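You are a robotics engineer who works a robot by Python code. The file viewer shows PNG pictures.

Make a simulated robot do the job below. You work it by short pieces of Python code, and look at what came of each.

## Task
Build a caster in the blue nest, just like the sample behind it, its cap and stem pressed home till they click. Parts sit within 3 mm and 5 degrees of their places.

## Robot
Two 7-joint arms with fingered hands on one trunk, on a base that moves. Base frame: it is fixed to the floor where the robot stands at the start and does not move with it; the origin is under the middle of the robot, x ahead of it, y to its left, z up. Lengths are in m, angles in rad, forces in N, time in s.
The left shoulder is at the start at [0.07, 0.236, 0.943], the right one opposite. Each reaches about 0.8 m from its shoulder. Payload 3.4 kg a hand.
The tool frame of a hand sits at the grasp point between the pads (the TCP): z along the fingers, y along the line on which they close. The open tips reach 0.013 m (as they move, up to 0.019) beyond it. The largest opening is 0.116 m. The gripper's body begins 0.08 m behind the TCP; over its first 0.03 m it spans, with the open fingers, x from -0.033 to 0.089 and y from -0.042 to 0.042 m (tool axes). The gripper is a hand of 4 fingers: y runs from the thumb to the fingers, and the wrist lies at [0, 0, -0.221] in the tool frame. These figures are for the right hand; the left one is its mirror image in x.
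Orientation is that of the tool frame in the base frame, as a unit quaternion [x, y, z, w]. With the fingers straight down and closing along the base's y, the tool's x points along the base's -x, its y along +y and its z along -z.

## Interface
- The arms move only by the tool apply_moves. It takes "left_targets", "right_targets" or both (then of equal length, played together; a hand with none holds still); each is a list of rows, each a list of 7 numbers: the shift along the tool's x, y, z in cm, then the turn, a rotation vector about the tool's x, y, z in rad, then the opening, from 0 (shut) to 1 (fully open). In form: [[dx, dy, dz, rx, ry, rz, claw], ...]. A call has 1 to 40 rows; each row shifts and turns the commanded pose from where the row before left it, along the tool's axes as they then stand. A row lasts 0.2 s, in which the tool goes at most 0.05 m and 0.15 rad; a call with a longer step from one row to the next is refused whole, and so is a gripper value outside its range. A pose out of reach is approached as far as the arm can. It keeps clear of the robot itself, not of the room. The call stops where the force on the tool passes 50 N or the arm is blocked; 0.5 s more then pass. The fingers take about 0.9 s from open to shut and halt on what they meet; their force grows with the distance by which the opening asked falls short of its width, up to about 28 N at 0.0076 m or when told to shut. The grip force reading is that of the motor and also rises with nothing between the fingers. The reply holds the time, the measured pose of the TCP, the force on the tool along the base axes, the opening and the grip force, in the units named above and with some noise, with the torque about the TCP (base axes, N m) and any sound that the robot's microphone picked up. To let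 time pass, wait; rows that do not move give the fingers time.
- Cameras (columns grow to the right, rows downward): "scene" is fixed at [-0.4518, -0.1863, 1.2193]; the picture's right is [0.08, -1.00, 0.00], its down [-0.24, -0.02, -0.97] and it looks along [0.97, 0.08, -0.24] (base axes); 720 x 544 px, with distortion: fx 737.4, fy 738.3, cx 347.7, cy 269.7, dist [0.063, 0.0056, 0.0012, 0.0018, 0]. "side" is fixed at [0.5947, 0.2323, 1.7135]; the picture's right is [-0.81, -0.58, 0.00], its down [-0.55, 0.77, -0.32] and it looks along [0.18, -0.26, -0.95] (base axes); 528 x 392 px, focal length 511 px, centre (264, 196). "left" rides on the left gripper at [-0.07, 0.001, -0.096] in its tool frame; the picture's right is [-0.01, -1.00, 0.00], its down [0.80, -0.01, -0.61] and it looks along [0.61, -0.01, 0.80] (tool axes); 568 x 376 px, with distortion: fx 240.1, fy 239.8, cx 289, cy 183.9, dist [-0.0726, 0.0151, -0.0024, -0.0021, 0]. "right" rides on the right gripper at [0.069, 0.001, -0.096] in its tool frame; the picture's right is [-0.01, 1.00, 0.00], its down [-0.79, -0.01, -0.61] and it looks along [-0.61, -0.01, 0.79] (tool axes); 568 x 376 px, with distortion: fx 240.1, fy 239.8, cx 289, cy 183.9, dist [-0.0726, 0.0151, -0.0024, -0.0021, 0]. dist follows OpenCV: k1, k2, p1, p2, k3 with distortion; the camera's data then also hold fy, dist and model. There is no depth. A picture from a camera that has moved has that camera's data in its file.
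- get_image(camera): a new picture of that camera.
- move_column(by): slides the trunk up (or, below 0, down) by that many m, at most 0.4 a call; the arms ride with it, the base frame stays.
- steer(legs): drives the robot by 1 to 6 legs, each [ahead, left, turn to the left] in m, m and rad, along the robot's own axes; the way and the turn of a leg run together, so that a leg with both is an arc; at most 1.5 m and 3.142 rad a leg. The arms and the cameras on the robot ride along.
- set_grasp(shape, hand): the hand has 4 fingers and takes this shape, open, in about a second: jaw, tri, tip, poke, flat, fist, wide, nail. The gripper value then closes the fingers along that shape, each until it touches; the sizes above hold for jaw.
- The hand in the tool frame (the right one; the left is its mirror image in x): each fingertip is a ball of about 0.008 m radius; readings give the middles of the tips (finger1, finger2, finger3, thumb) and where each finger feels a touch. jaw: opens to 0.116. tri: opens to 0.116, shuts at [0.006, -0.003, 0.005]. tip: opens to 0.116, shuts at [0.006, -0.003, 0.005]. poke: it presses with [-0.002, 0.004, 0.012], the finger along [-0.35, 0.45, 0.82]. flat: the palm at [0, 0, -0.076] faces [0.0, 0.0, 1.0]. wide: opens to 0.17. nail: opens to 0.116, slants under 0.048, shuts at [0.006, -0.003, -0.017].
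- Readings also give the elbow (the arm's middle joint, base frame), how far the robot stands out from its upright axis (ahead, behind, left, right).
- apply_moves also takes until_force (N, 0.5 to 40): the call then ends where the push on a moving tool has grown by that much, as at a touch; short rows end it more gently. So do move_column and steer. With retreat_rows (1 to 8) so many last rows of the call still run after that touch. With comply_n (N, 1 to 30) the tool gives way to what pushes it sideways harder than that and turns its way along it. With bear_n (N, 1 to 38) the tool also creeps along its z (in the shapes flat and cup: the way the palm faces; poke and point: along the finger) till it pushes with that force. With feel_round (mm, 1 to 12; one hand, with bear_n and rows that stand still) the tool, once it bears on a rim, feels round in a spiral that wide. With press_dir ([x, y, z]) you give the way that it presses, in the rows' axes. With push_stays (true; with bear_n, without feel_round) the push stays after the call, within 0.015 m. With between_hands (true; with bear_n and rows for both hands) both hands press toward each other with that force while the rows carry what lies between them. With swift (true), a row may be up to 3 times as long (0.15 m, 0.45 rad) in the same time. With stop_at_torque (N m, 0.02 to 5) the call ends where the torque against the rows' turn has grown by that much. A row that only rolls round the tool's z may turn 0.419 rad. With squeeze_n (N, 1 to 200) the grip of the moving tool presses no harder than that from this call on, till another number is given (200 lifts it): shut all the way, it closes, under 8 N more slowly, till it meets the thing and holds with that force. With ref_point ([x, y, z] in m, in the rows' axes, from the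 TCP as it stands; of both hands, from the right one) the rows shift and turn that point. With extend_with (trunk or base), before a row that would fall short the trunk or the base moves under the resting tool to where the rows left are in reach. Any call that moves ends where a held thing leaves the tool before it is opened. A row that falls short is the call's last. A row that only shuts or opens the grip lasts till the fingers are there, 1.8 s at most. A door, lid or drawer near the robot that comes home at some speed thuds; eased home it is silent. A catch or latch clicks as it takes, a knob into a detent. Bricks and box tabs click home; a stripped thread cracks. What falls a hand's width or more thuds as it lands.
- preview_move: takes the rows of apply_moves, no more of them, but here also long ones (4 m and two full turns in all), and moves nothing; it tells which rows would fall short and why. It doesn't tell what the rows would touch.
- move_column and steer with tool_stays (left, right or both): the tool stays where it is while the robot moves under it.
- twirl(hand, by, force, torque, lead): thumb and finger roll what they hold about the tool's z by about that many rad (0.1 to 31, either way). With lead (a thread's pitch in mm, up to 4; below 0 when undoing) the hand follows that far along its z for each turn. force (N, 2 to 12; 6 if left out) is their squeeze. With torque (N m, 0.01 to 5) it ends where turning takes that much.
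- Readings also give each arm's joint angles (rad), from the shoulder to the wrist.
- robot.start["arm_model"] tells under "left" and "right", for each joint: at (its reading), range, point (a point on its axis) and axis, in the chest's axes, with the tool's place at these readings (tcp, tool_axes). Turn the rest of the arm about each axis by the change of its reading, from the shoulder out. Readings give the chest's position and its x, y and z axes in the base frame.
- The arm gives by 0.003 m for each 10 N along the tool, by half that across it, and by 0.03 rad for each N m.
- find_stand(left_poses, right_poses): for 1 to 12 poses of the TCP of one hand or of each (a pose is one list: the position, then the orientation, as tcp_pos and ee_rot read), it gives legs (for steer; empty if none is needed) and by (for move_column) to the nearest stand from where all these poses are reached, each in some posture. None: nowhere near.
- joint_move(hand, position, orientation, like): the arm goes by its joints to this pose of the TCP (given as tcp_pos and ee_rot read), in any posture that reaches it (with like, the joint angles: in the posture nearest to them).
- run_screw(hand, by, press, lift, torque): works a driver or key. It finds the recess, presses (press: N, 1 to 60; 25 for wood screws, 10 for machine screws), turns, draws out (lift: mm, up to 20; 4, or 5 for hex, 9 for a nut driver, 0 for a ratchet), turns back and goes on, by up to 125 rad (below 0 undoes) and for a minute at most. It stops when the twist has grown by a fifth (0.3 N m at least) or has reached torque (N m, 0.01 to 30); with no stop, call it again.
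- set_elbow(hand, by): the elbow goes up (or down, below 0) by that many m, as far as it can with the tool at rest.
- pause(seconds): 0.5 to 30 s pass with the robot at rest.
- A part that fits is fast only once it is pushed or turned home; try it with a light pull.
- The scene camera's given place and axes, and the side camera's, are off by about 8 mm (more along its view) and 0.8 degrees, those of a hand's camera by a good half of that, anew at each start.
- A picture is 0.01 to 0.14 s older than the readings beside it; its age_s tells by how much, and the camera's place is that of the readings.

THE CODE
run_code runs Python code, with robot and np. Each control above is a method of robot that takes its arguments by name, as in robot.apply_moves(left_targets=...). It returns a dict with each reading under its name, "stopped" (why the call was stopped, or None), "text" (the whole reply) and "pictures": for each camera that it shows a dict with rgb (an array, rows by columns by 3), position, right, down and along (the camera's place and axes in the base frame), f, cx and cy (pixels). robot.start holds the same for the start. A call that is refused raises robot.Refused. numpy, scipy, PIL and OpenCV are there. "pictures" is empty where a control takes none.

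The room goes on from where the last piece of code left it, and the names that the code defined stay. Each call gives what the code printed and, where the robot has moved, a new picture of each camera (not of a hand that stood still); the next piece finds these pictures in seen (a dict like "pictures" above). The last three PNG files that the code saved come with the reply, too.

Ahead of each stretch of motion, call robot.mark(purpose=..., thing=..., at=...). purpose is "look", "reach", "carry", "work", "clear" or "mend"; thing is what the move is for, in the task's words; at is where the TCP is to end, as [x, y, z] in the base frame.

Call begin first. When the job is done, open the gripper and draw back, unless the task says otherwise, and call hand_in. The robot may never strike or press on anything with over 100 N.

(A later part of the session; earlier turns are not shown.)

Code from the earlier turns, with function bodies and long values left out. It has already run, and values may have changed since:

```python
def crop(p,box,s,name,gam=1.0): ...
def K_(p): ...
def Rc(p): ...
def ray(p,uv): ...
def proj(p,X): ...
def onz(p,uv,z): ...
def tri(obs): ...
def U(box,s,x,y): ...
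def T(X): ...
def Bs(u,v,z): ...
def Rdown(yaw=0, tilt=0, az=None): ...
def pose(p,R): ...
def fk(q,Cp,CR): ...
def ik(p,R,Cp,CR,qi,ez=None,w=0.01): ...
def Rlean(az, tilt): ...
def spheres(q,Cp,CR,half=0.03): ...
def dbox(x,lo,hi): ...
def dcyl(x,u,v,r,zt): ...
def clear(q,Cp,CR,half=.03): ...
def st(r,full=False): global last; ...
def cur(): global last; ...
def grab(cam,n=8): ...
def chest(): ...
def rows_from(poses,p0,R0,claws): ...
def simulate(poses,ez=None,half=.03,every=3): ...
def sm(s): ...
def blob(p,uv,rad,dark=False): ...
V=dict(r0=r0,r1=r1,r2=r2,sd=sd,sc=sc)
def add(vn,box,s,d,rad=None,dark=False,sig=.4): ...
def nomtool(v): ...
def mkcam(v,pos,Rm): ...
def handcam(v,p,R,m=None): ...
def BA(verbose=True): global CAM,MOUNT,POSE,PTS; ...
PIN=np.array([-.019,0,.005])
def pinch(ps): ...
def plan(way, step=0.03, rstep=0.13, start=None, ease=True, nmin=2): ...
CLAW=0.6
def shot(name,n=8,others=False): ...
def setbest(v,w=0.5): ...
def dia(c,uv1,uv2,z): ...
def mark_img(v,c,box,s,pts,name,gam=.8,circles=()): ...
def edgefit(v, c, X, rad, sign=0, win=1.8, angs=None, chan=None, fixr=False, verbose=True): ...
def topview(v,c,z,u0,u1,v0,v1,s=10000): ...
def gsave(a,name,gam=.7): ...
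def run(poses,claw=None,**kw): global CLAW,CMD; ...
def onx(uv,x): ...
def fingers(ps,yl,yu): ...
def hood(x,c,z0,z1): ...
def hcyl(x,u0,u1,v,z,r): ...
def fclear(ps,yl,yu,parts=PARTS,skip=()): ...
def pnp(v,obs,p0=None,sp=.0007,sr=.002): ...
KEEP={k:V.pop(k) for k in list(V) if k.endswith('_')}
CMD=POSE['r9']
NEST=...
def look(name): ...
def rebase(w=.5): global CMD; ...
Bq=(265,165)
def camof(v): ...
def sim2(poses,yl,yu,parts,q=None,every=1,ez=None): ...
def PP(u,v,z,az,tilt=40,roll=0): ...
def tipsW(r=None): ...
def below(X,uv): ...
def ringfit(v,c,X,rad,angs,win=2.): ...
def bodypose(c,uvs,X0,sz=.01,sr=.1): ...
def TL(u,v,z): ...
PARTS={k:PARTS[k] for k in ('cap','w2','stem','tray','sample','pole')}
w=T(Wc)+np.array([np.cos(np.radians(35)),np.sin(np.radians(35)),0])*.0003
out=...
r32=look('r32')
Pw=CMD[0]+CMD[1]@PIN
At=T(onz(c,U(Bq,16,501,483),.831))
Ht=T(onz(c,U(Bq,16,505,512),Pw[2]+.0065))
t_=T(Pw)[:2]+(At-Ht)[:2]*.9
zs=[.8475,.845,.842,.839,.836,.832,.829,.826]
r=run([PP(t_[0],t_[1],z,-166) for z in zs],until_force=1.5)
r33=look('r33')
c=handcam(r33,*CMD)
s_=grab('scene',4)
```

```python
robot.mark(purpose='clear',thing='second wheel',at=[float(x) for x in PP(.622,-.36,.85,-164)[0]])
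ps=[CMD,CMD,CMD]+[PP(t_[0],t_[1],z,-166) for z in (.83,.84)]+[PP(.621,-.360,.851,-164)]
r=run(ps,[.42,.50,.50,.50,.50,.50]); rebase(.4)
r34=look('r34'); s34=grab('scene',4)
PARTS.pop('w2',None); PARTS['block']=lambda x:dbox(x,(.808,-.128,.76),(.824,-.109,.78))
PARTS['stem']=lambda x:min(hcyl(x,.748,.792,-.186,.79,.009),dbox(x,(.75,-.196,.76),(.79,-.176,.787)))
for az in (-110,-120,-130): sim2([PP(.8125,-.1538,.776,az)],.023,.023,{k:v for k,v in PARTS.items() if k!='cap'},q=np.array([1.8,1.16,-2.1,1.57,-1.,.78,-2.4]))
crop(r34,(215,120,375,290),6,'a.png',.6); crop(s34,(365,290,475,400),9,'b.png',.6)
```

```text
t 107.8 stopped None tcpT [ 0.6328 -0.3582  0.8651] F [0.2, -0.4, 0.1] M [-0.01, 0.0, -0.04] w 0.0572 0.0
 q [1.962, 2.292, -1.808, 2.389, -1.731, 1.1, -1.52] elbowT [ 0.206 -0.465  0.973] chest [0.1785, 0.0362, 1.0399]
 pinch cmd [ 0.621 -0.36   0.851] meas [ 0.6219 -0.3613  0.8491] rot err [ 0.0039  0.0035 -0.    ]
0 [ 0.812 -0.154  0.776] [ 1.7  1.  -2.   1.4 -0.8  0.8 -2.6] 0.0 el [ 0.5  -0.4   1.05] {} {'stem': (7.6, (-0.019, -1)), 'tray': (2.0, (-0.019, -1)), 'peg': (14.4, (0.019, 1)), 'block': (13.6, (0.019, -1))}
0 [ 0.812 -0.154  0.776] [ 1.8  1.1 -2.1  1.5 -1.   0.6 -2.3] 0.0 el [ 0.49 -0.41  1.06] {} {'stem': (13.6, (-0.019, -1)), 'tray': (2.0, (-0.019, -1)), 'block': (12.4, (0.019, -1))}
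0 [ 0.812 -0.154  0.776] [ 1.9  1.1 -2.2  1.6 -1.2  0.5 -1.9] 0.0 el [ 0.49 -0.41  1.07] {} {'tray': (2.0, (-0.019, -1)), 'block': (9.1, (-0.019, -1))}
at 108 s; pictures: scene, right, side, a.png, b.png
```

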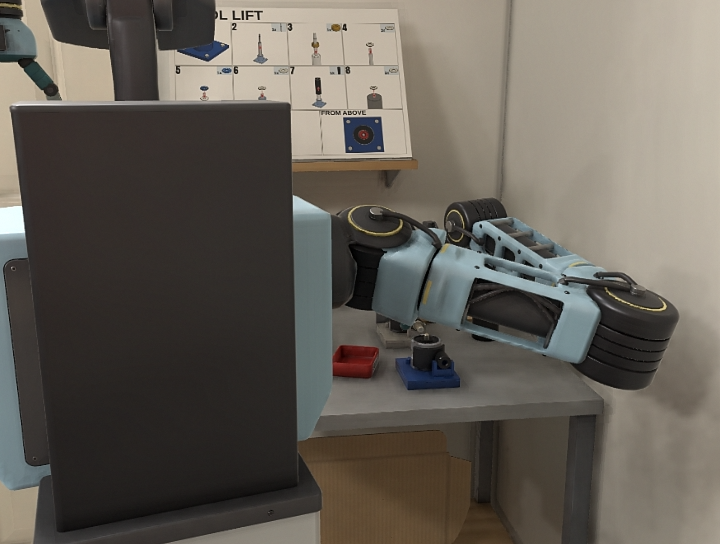

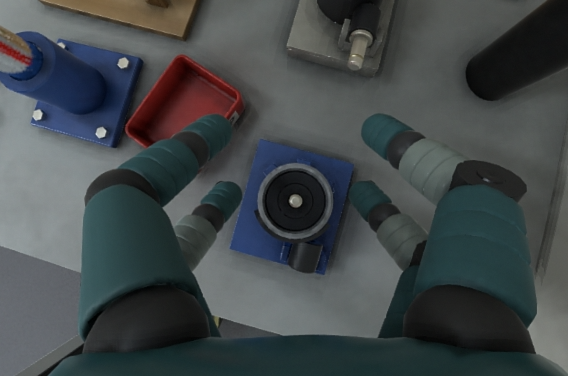

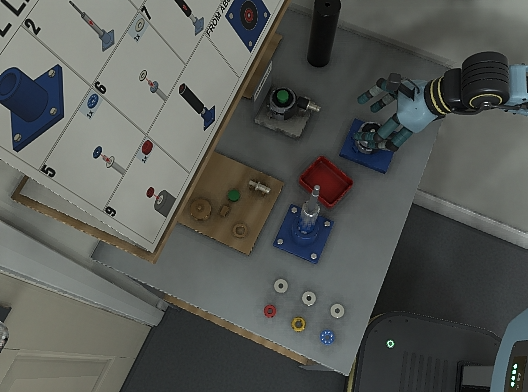

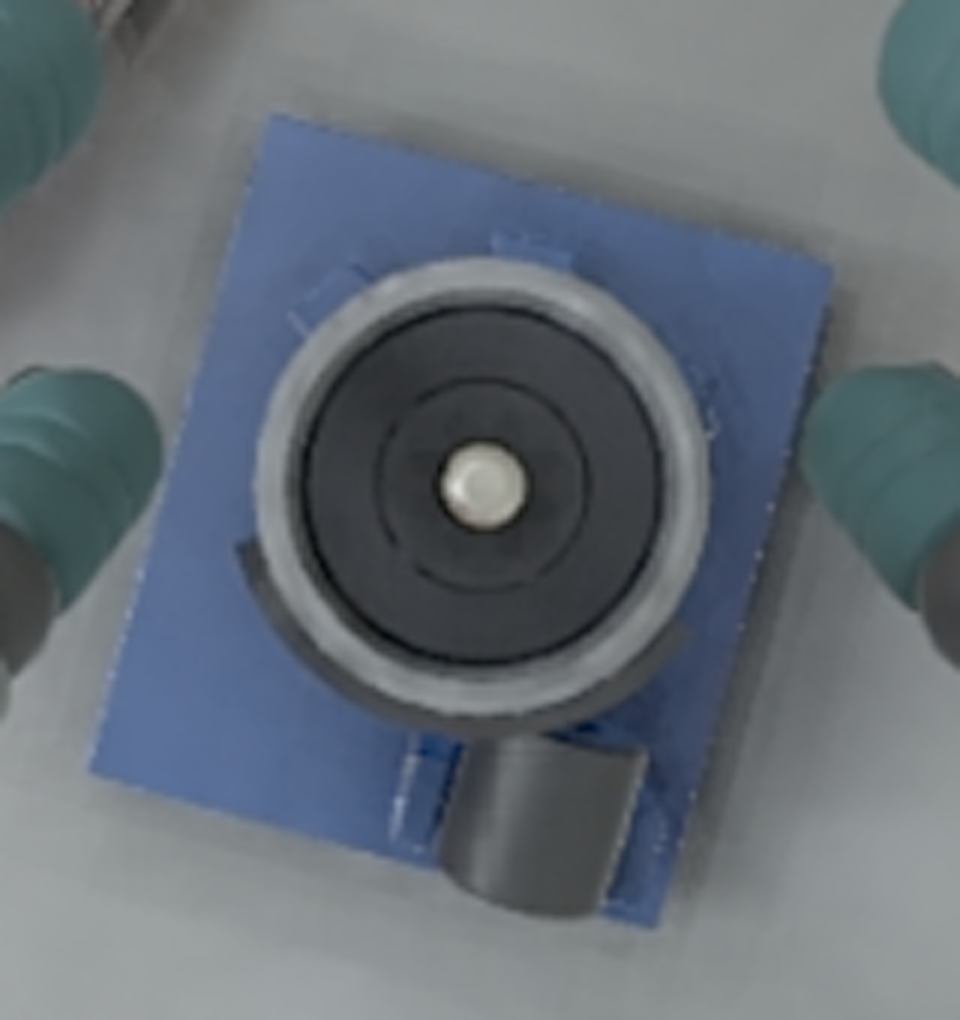

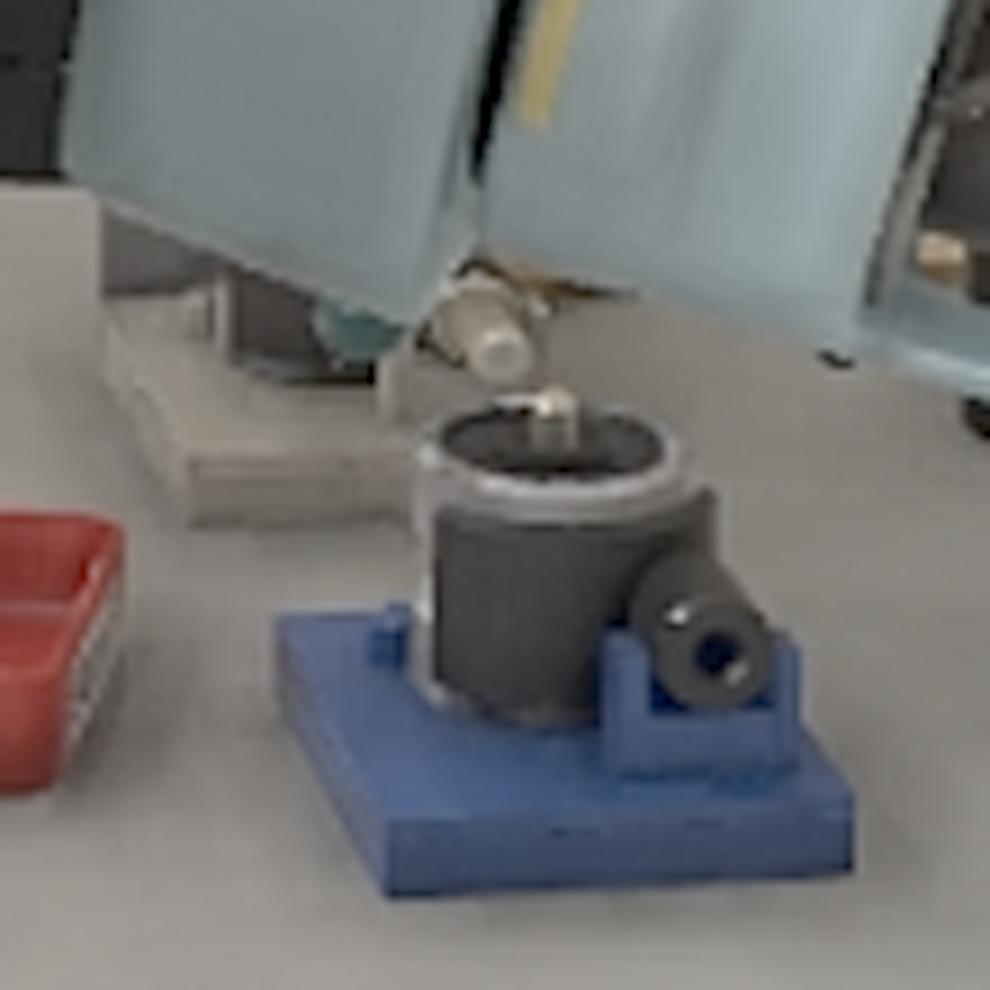

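```python
robot.mark(purpose='reach',thing='cap',at=[float(x) for x in PP(.8125,-.1538,.776,-122)[0]])
ps=plan([PP(.69,-.305,.858,-150),PP(.775,-.205,.83,-129),PP(.811,-.156,.799,-122)],step=.032)
sim2(ps,.03,.03,PARTS,every=2)
cl=[.5,.5,.45,.4,.35,.3,.27]; cl+= [.27]*(len(ps)-len(cl))
r=run(ps,cl); rebase(.4)
r35=look('r35'); c=handcam(r35,*CMD); Pw=CMD[0]+CMD[1]@PIN; X=np.array([Pw[0],Pw[1],.778])
mark_img(r35,c,(205,125,385,300),6,[X],'a.png',.6,circles=[(X,.0105)])
```

```text
0 [ 0.636 -0.35   0.853] [ 2.   2.2 -1.8  2.3 -1.7  1.1 -1.5] 0.0 el [ 0.22 -0.47  0.98] {} {}
2 [ 0.675 -0.319  0.858] [ 2.   2.  -1.9  2.2 -1.7  1.  -1.6] 0.0 el [ 0.28 -0.49  1.  ] {} {}
4 [ 0.718 -0.276  0.854] [ 2.   1.8 -2.   2.1 -1.5  0.9 -1.7] 0.0 el [ 0.34 -0.49  1.02] {} {}
6 [ 0.758 -0.227  0.839] [ 1.9  1.5 -2.   1.9 -1.4  0.8 -1.9] 0.0 el [ 0.4  -0.47  1.05] {} {}
8 [ 0.79  -0.185  0.819] [ 1.8  1.3 -2.   1.7 -1.2  0.7 -2. ] 0.0 el [ 0.45 -0.44  1.06] {} {}
10 [ 0.811 -0.156  0.799] [ 1.7  1.1 -2.   1.6 -1.1  0.7 -2.2] 0.0 el [ 0.49 -0.42  1.05] {} {}
t 110.6 stopped None tcpT [ 0.8162 -0.1472  0.814 ] F [-0.3, 0.4, -0.1] M [0.02, -0.01, -0.03] w 0.0308 0.0
 q [1.787, 1.129, -2.025, 1.585, -1.105, 0.684, -2.162] elbowT [ 0.484 -0.418  1.058] chest [0.18, 0.0374, 1.0427]
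 pinch cmd [ 0.811 -0.156  0.799] meas [ 0.8102 -0.1568  0.798 ] rot err [-0.0022 -0.0016 -0.0014]
at 111 s; pictures: scene, right, side, a.png
```

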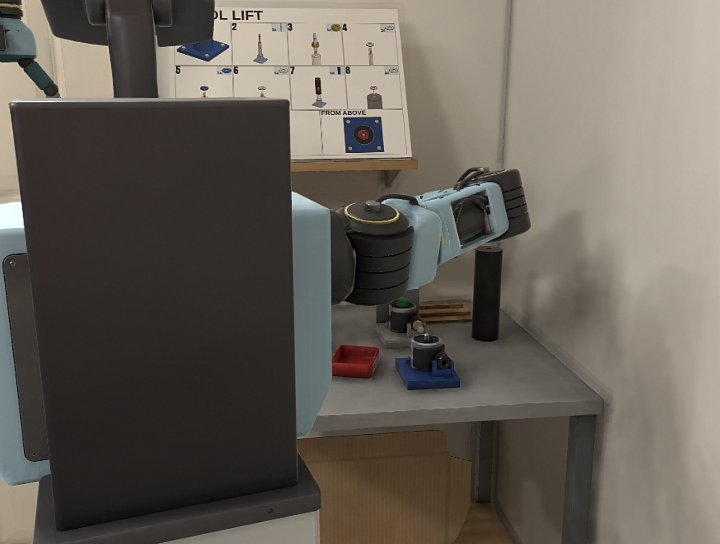

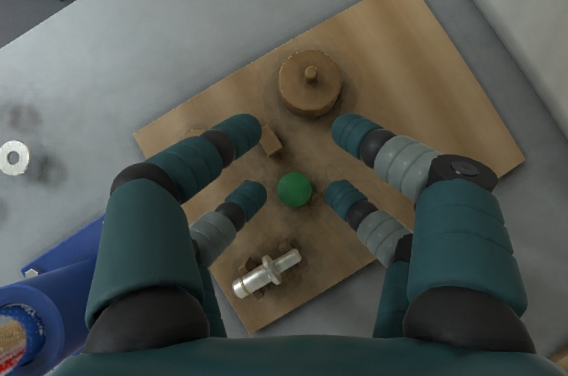

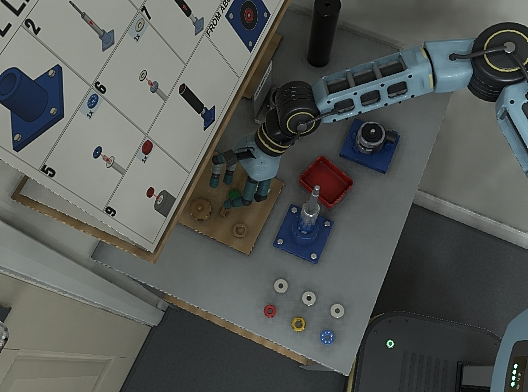

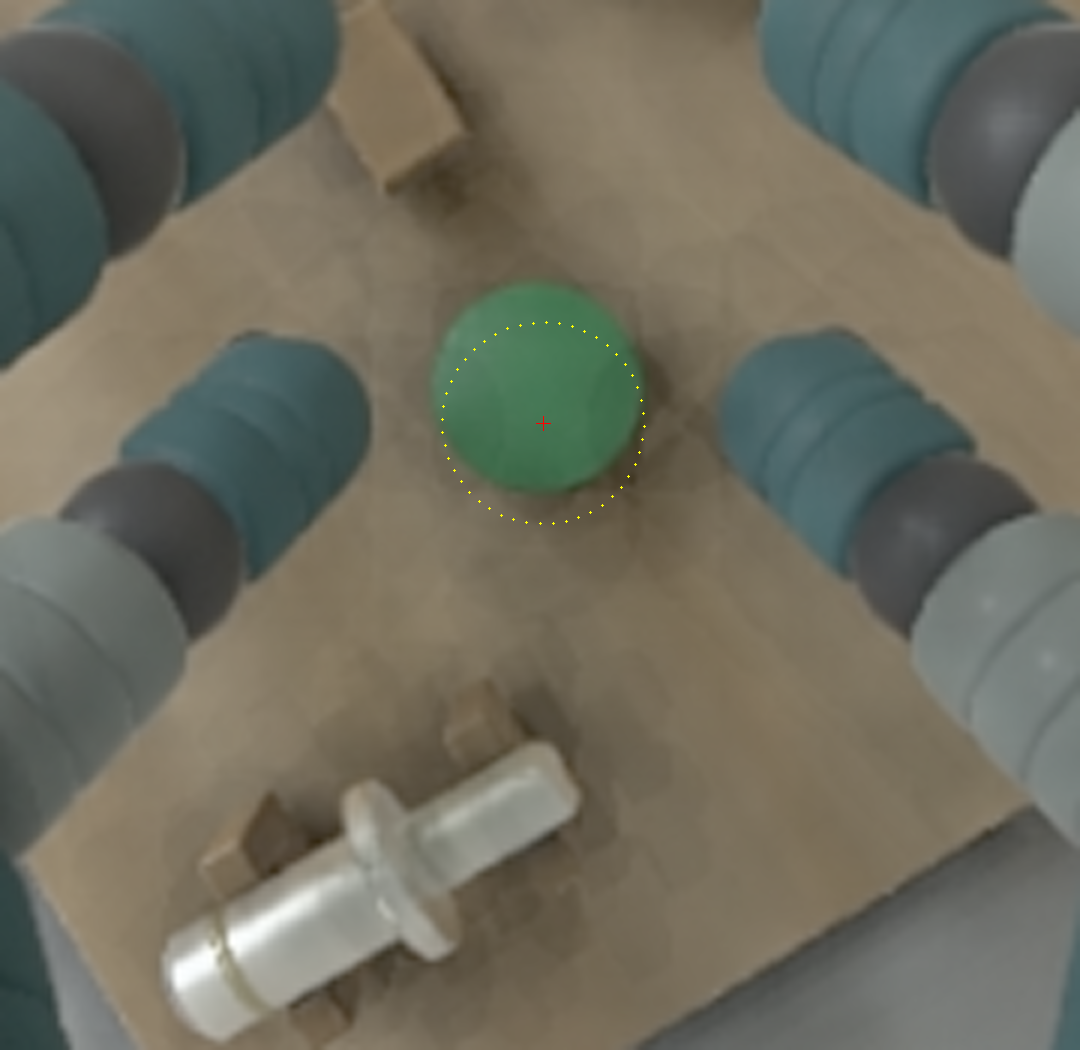

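```python
gch=r35['f32'][...,1]-r35['f32'][...,0]
Cc,cr_=edgefit(r35,c,onz(c,U((205,125),6,538,387),.777),.011,-1,chan=gch,angs=np.linspace(0,6.28,30))
w=T(Cc)
ps=[PP(w[0],w[1],z,-122) for z in (.793,.788,.783,.779,.777,.7755,.774,.7725,.771)]
r=run(ps,until_force=1.5)
r36=look('r36'); c=handcam(r36,*CMD); Pw=CMD[0]+CMD[1]@PIN; X=np.array([Pw[0],Pw[1],.777])
mark_img(r36,c,(235,150,355,240),9,[X],'a.png',.6,circles=[(X,.011)]); print(r['right_fingertips'])
```

```text
circle [ 0.8121 -0.1528  0.777 ] r 0.01097 rms mm 0.07
t 112.7 stopped stopped in row 7 (right hand): the force on the tool changed by as much as was asked; the commanded pose now lies on the row's line, as far along as the tool got tcpT [ 0.8172 -0.1432  0.7931] F [-0.1, -0.6, -0.5] M [0.03, 0.01, -0.02] w 0.0314 0.1
 q [1.733, 1.108, -2.021, 1.566, -1.101, 0.639, -2.183] elbowT [ 0.488 -0.415  1.05 ] chest [0.18, 0.0375, 1.0427]
 pinch cmd [ 0.8121 -0.1528  0.7765] meas [ 0.8113 -0.1528  0.7771] rot err [-0.0027 -0.0042 -0.0024]
[[0.0195, 0.023, 0.005], [-0.0191, 0.0236, 0.0044], [-0.0192, -0.0243, 0.0046], [0.0189, -0.0231, 0.0046]]
at 113 s; pictures: scene, right, side, a.png
```

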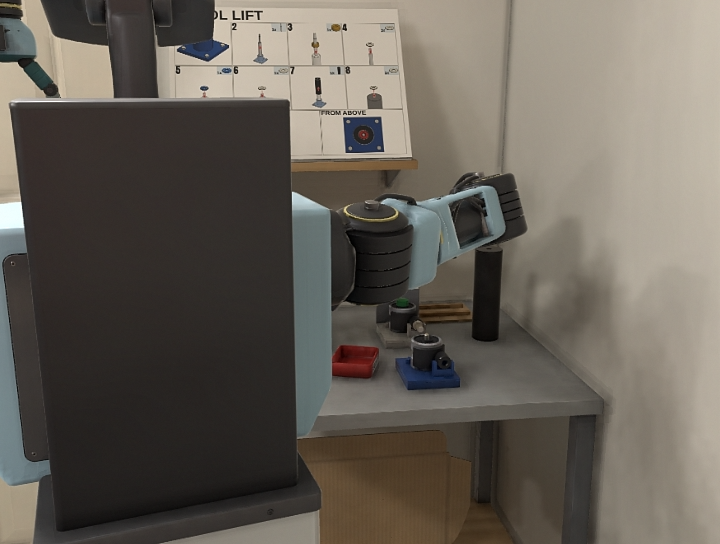

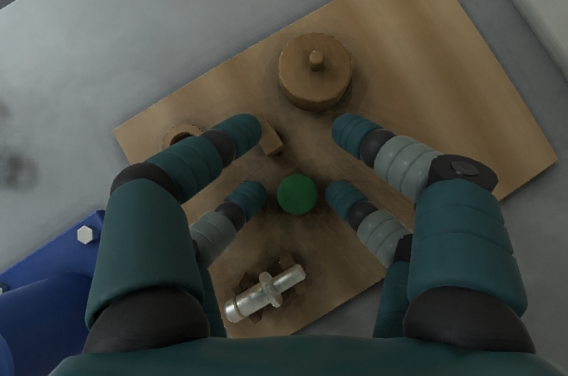

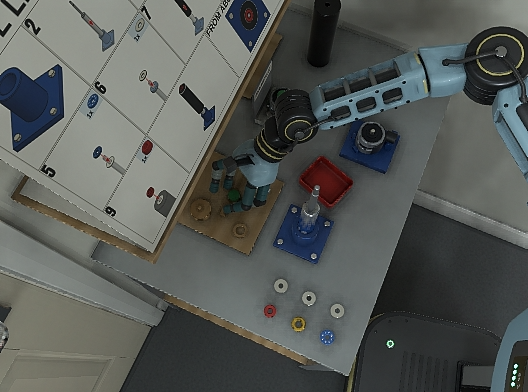

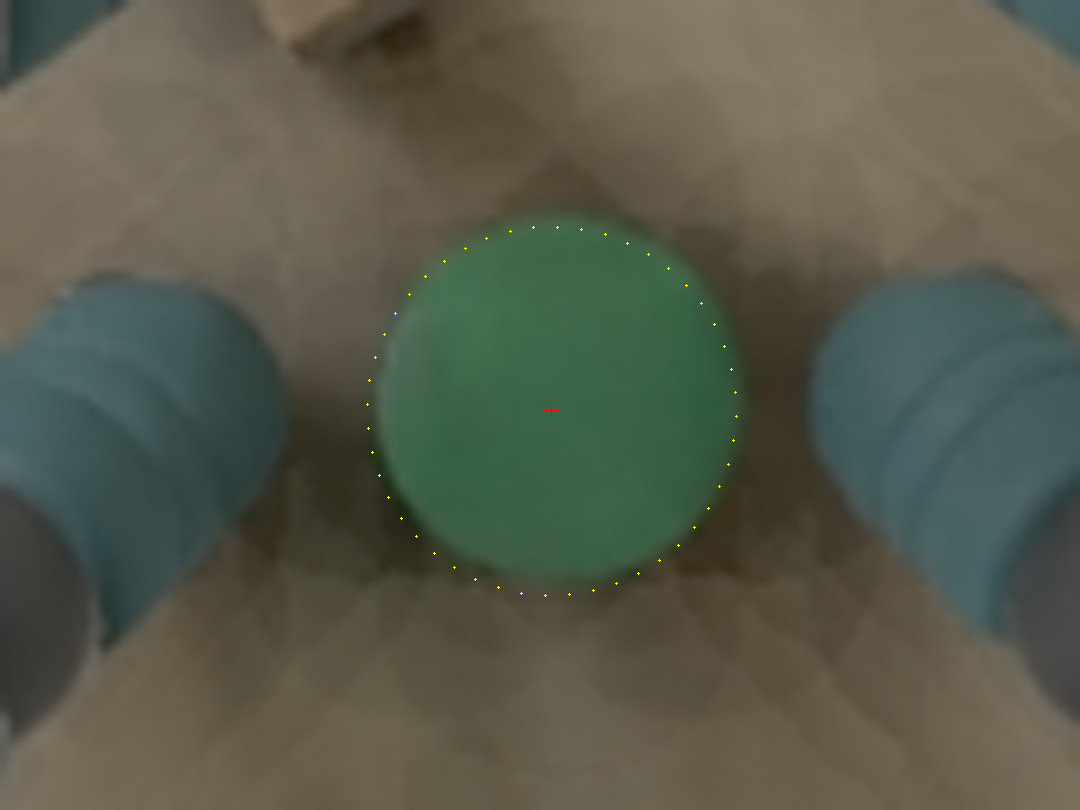

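```python
w=T(onz(c,U((235,150),9,560,399),.778)); z0=pinch(CMD)[2]
g=PP(w[0],w[1],z0,-122)
r=run([g,g],[.27,.07],squeeze_n=7); print(r['right_fingertips'])
r37=shot('r37',5); KEEP['r37']=V.pop('r37'); c=handcam(r37,*CMD); Pw=CMD[0]+CMD[1]@PIN; X=np.array([Pw[0],Pw[1],.777])
mark_img(r37,c,(235,150,355,240),9,[X],'a.png',.6,circles=[(X,.011)])
```

```text
t 117.9 stopped None tcpT [ 0.8175 -0.1433  0.7941] F [-0.3, -0.4, 0.2] M [-0.01, 0.01, 0.03] w 0.0182 6.8
 q [1.733, 1.107, -2.021, 1.564, -1.101, 0.637, -2.182] elbowT [ 0.488 -0.413  1.053] chest [0.1801, 0.0375, 1.0427]
 pinch cmd [ 0.8129 -0.1525  0.7765] meas [ 0.8115 -0.153   0.7781] rot err [-0.0027 -0.0042 -0.0024]
  right_touch [None, [-0.0194, 0.0111, 0.0044], [-0.0193, -0.0105, 0.0042], None]
[[0.0195, 0.0083, 0.0012], [-0.0199, 0.0168, 0.0042], [-0.019, -0.0175, 0.0035], [0.0192, -0.0108, 0.0016]]
at 118 s; pictures: scene, right, side, a.png
```

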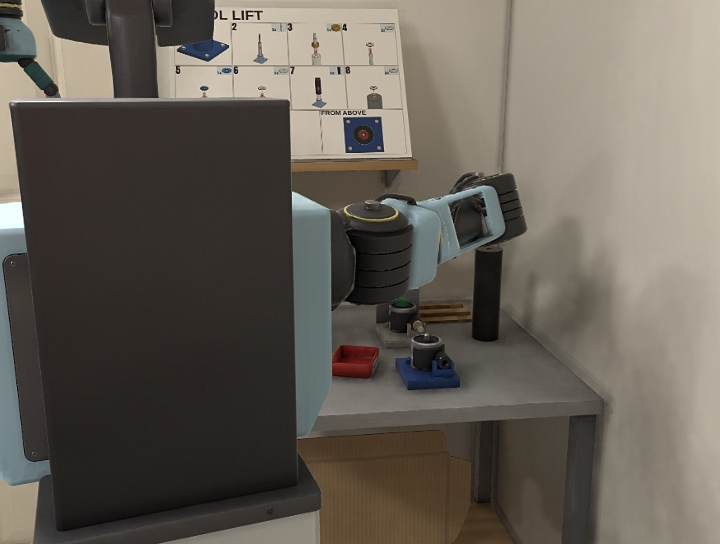

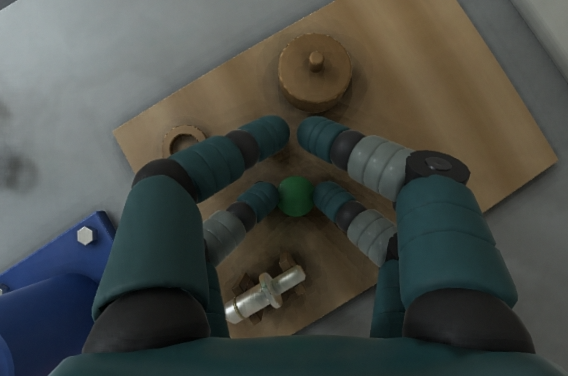

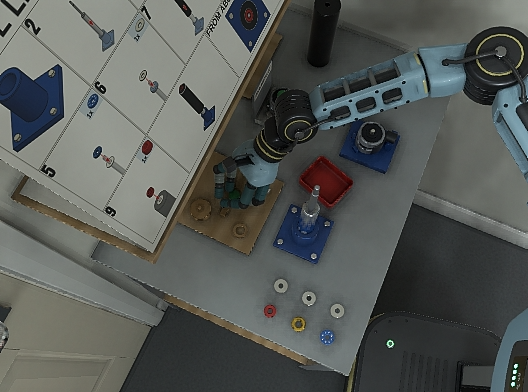

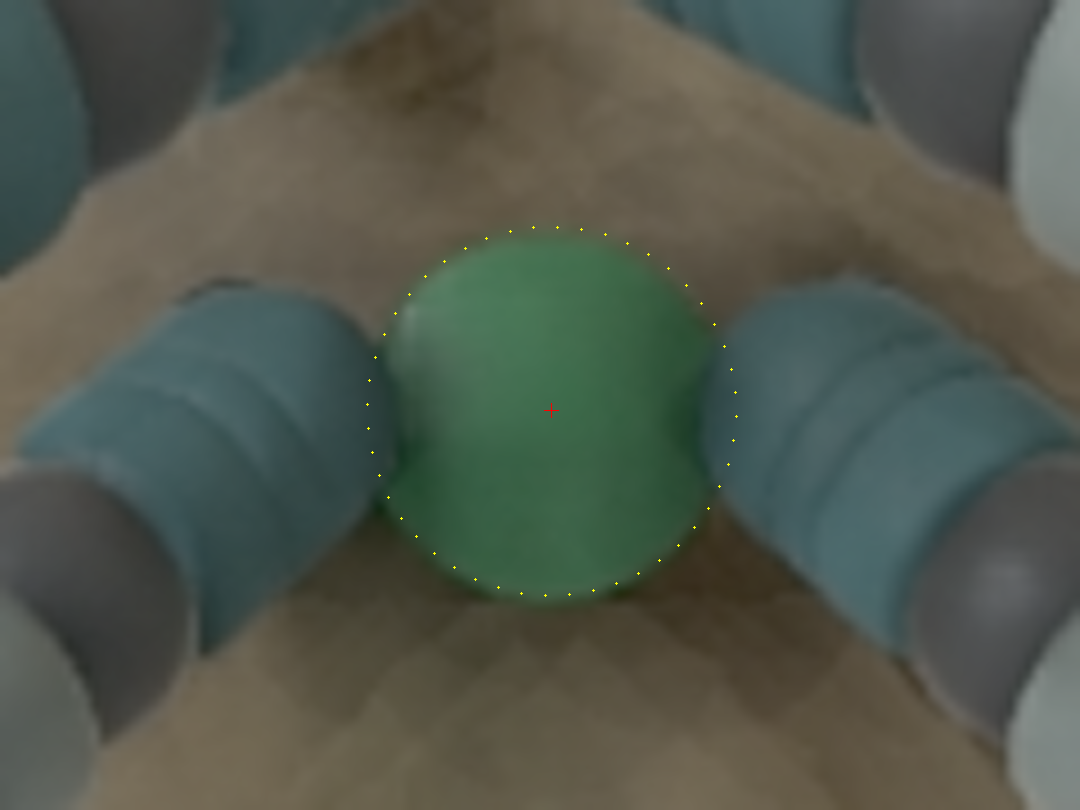

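```python
robot.mark(purpose='carry',thing='cap',at=[float(x) for x in PP(.6183,-.3617,.835,-122)[0]])
rebase(.4); P0=pinch(CMD)
ps=[PP(P0[0],P0[1],P0[2]+d,-122) for d in (.003,.009)]
ps+=plan([PP(.795,-.18,.815,-122),PP(.72,-.27,.85,-122),PP(.629,-.3445,.846,-122)],start=ps[-1],step=.028)
sim2(ps,.017,.01,{k:v for k,v in PARTS.items() if k not in('cap','tray')},every=3)
r=run(ps); rebase(.4)
r38=shot('r38',6); KEEP['r38']=V.pop('r38'); c=handcam(r38,*CMD); Pw=CMD[0]+CMD[1]@PIN
crop(r38,(235,160,355,290),8,'a.png',.6)
```

```text
0 [ 0.812 -0.153  0.78 ] [ 1.7  1.1 -2.   1.6 -1.1  0.6 -2.2] 0.0 el [ 0.49 -0.41  1.05] {} {'block': (10.6, (-0.019, -1))}
3 [ 0.8   -0.173  0.809] [ 1.8  1.2 -2.   1.6 -1.1  0.7 -2.2] 0.0 el [ 0.47 -0.43  1.06] {} {'stem': (12.5, (-0.019, -1))}
6 [ 0.762 -0.223  0.838] [ 1.9  1.4 -2.   1.8 -1.2  0.9 -2.2] 0.0 el [ 0.42 -0.46  1.05] {} {}
9 [ 0.709 -0.281  0.85 ] [ 1.9  1.7 -1.9  1.9 -1.2  1.  -2.3] 0.0 el [ 0.35 -0.49  1.03] {} {}
12 [ 0.656 -0.325  0.848] [ 1.9  2.  -1.9  2.  -1.2  1.2 -2.4] 0.0 el [ 0.29 -0.49  1.01] {} {}
14 [ 0.629 -0.344  0.846] [ 1.9  2.1 -1.8  2.  -1.2  1.2 -2.5] 0.0 el [ 0.26 -0.48  1.  ] {} {}
t 122.5 stopped None tcpT [ 0.6371 -0.3335  0.8624] F [0.2, 0.2, 0.0] M [-0.03, -0.01, -0.02] w 0.0177 7.2
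 q [1.95, 2.07, -1.841, 2.033, -1.182, 1.232, -2.45] elbowT [ 0.255 -0.483  0.996] chest [0.1781, 0.0373, 1.0416]
 pinch cmd [ 0.629  -0.3445  0.846 ] meas [ 0.6311 -0.3431  0.8464] rot err [-0.0006  0.0002  0.0053]
  right_touch [None, [-0.0189, 0.0099, 0.0039], [-0.0196, -0.0106, 0.0058], None]
at 123 s; pictures: scene, right, side, a.png
```

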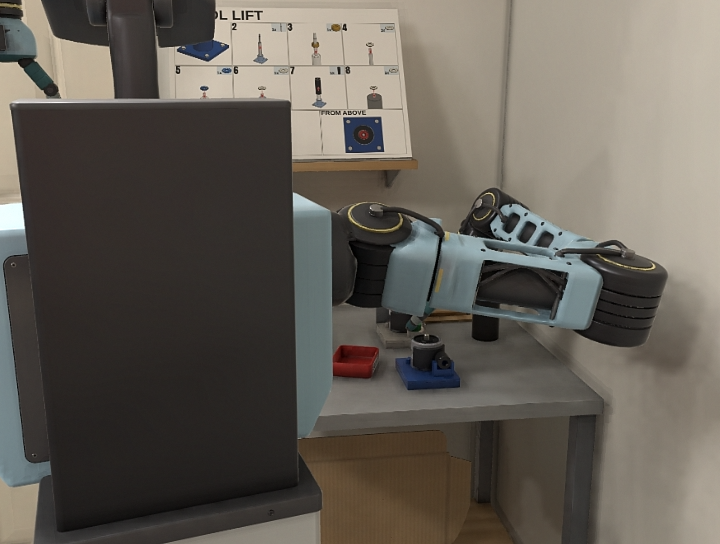

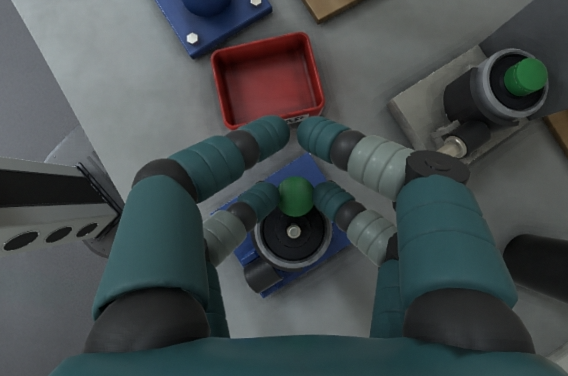

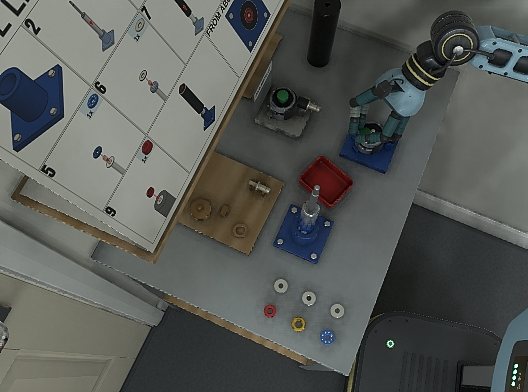

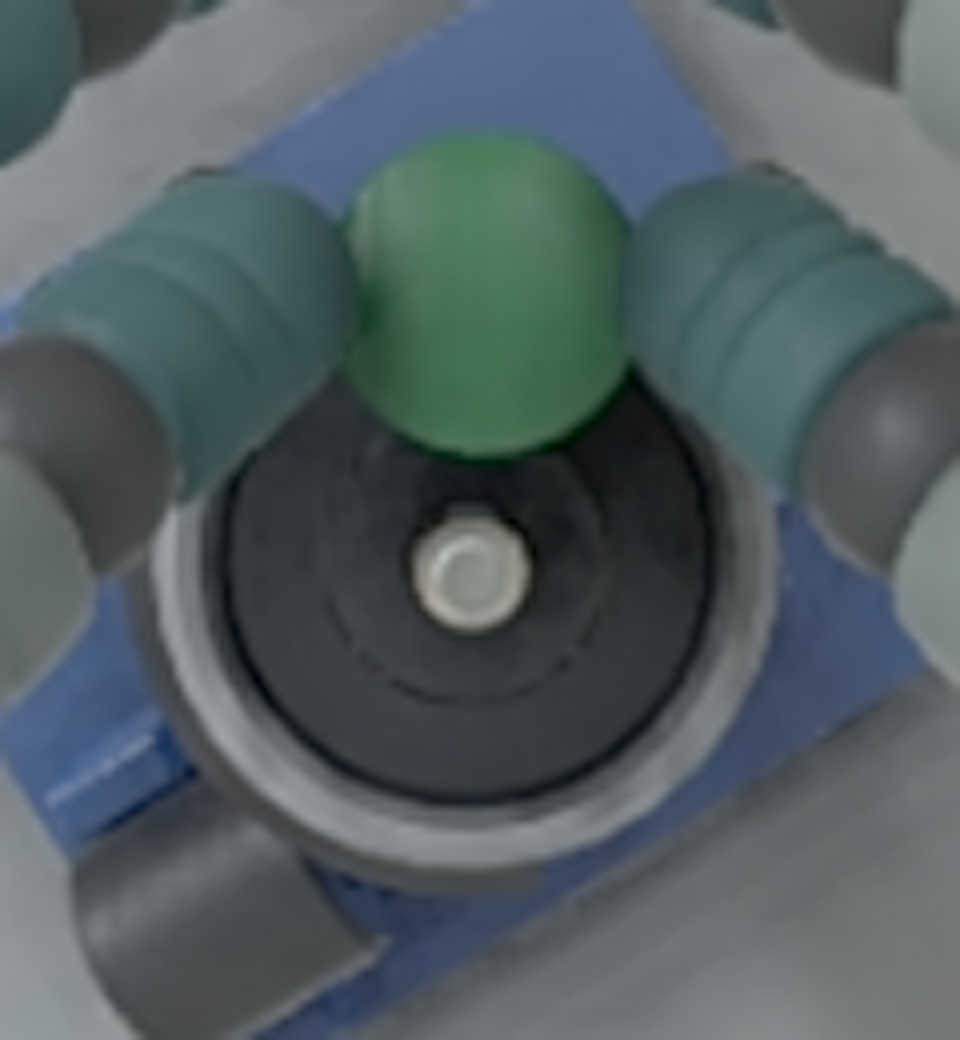

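```python
def capfit(v,c,X):
    g=v['f32'][...,1]-v['f32'][...,0]
    return edgefit(v,c,X,.011,-1,chan=g,angs=np.radians(np.r_[np.linspace(58-55,58+55,10),np.linspace(238-55,238+55,10)]))
Bc=(235,160)
Cc,cr_=capfit(r38,c,onz(c,U(Bc,8,488,295),Pw[2]+.001))
At=onz(c,U(Bc,8,471,574),.830)
W38,rr2=ringfit(r38,c,onz(c,U(Bc,8,468,562),.822),.0191,np.radians(np.linspace(140,335,24)))
print('axle',T(At),'cap',T(Cc),'pinch',T(Pw))
capoff=Cc-Pw; t_=T(At-capoff)[:2]
r=run(plan([PP(t_[0],t_[1],.8435,-122)],step=.009))
r39=shot('r39',6); KEEP['r39']=V.pop('r39'); c=handcam(r39,*CMD); Pw=CMD[0]+CMD[1]@PIN
Cc2,_=capfit(r39,c,Pw+capoff)
W39,_=ringfit(r39,c,W38,rr2,np.radians(np.r_[np.linspace(15,105,14),np.linspace(205,275,12)]),3)
A39=At+W39-W38; print('axle now',T(A39),'cap now',T(Cc2))
mark_img(r39,c,(235,140,355,260),8,[A39,Cc2],'a.png',.6,circles=[(W39,rr2),(Cc2,.011)])
```

```text
circle [ 0.6292 -0.3441  0.8471] r 0.01085 rms mm 0.14
ring [ 0.6171 -0.3618  0.822 ] 0.01935 0.04
axle [ 0.6173 -0.362   0.83  ] cap [ 0.6292 -0.3441  0.8471] pinch [ 0.6299 -0.3439  0.8461]
t 126.0 stopped None tcpT [ 0.6248 -0.352   0.8601] F [0.8, 0.4, 3.2] M [0.0, 0.05, -0.01] w 0.0126 5.2
 q [1.939, 2.117, -1.822, 2.014, -1.164, 1.272, -2.51] elbowT [ 0.246 -0.48   0.992] chest [0.1776, 0.0374, 1.0416]
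 pinch cmd [ 0.6179 -0.3618  0.8435] meas [ 0.6188 -0.3617  0.8441] rot err [-0.0006  0.0002  0.0053]
  right_touch [None, [-0.0205, 0.0034, 0.0056], [-0.0234, -0.0104, 0.011], None]
circle [ 0.6153 -0.3606  0.8445] r 0.0106 rms mm 0.55
ring [ 0.618  -0.3616  0.822 ] 0.01923 0.48
axle now [ 0.6182 -0.3618  0.83  ] cap now [ 0.6153 -0.3606  0.8445]
at 126 s; pictures: scene, right, side, a.png
```

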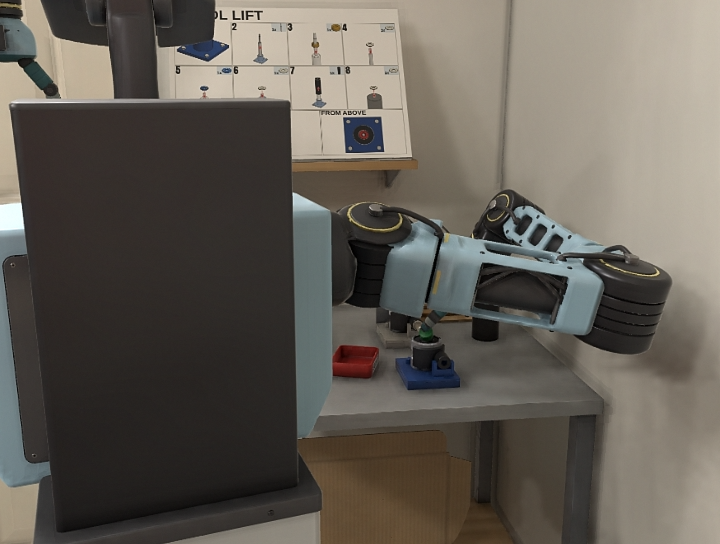

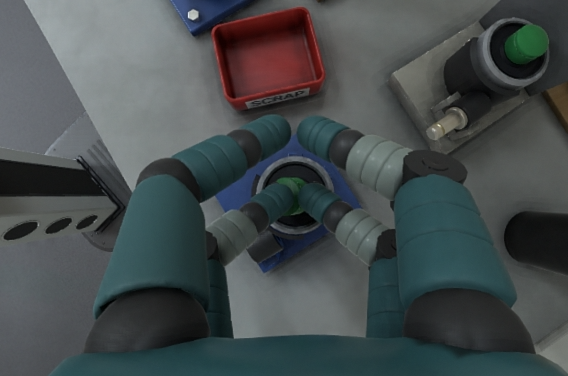

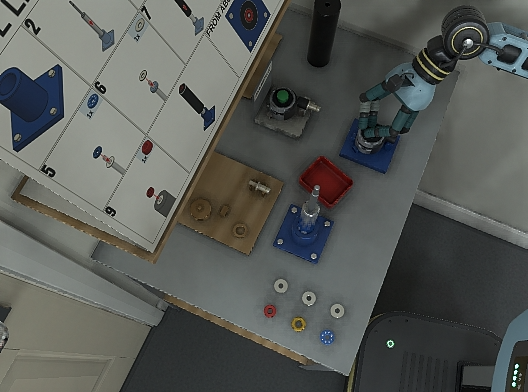

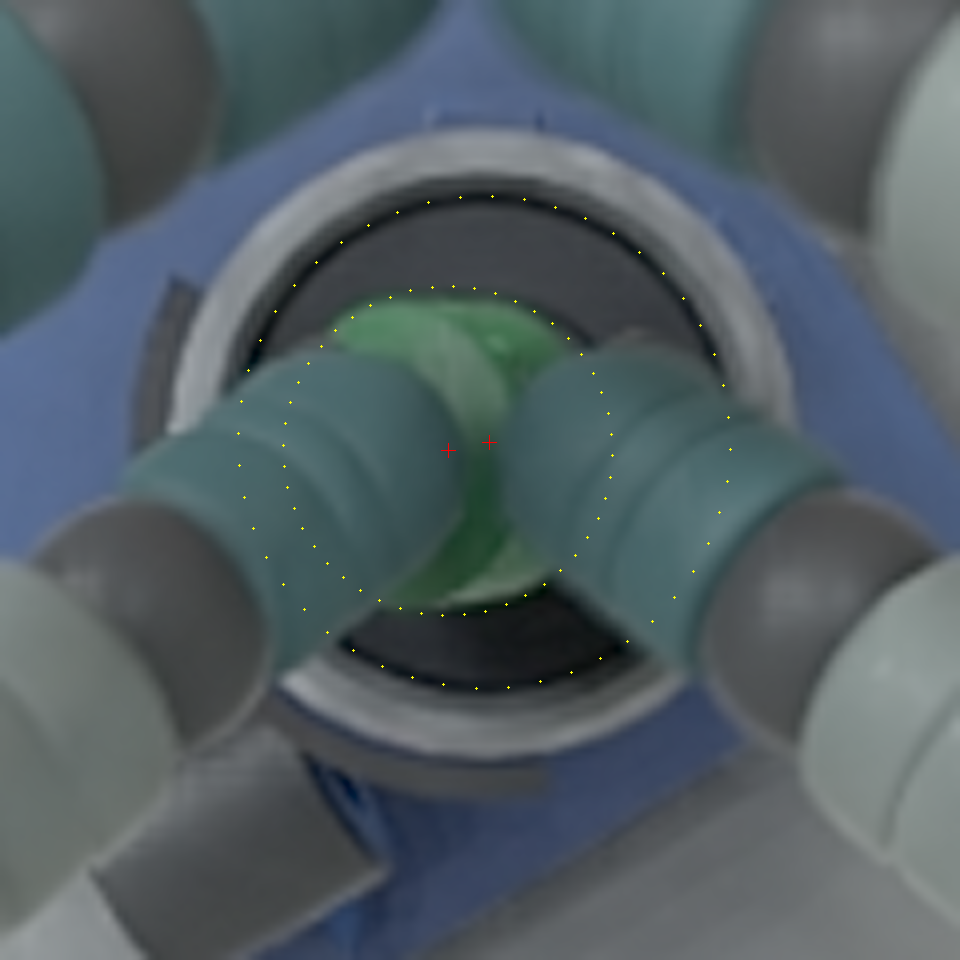

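```python
s39=grab('scene',10); crop(s39,(405,310,455,365),20,'a.png',.6)
d39=grab('side',10); crop(d39,(345,110,395,165),20,'b.png',.6)
crop(r39,(265,165,325,225),16,'c.png',.7)
print(last['right_fingertips'],[np.round(T(t),4) for t in tipsW()])
print('touch',[None if t is None else np.round(T(CMD[0]+CMD[1]@np.array(t)),4) for t in last['right_touch']])
print(last['text'][-300:])
```

```text
[[0.0188, 0.0054, 0.0005], [-0.0193, 0.0075, 0.0019], [-0.0187, -0.01, 0.002], [0.0192, -0.0101, 0.0033]] [array([ 0.6363, -0.3426,  0.8712]), array([ 0.6231, -0.3677,  0.8457]), array([ 0.6085, -0.358 ,  0.846 ]), array([ 0.6243, -0.3326,  0.8694])]
touch [None, array([ 0.6204, -0.3643,  0.8421]), array([ 0.6093, -0.3559,  0.8361]), None]
about the tool's z of: [6.283, -0.524]
trunk travel left (down, up): [-0.55, 0.39]
robot x, y, heading: [0.1736, 0.0376, 0.414]
stands out: [0.567, 0.263, 0.359, 0.595]
chest position: [0.1776, 0.0374, 1.0416]
chest axes: [[0.9149, 0.4038, -0.0013], [-0.4038, 0.9149, 0.0009], [0.0016, -0.0003, 1.0]]
at 126 s; pictures: a.png, b.png, c.png
```

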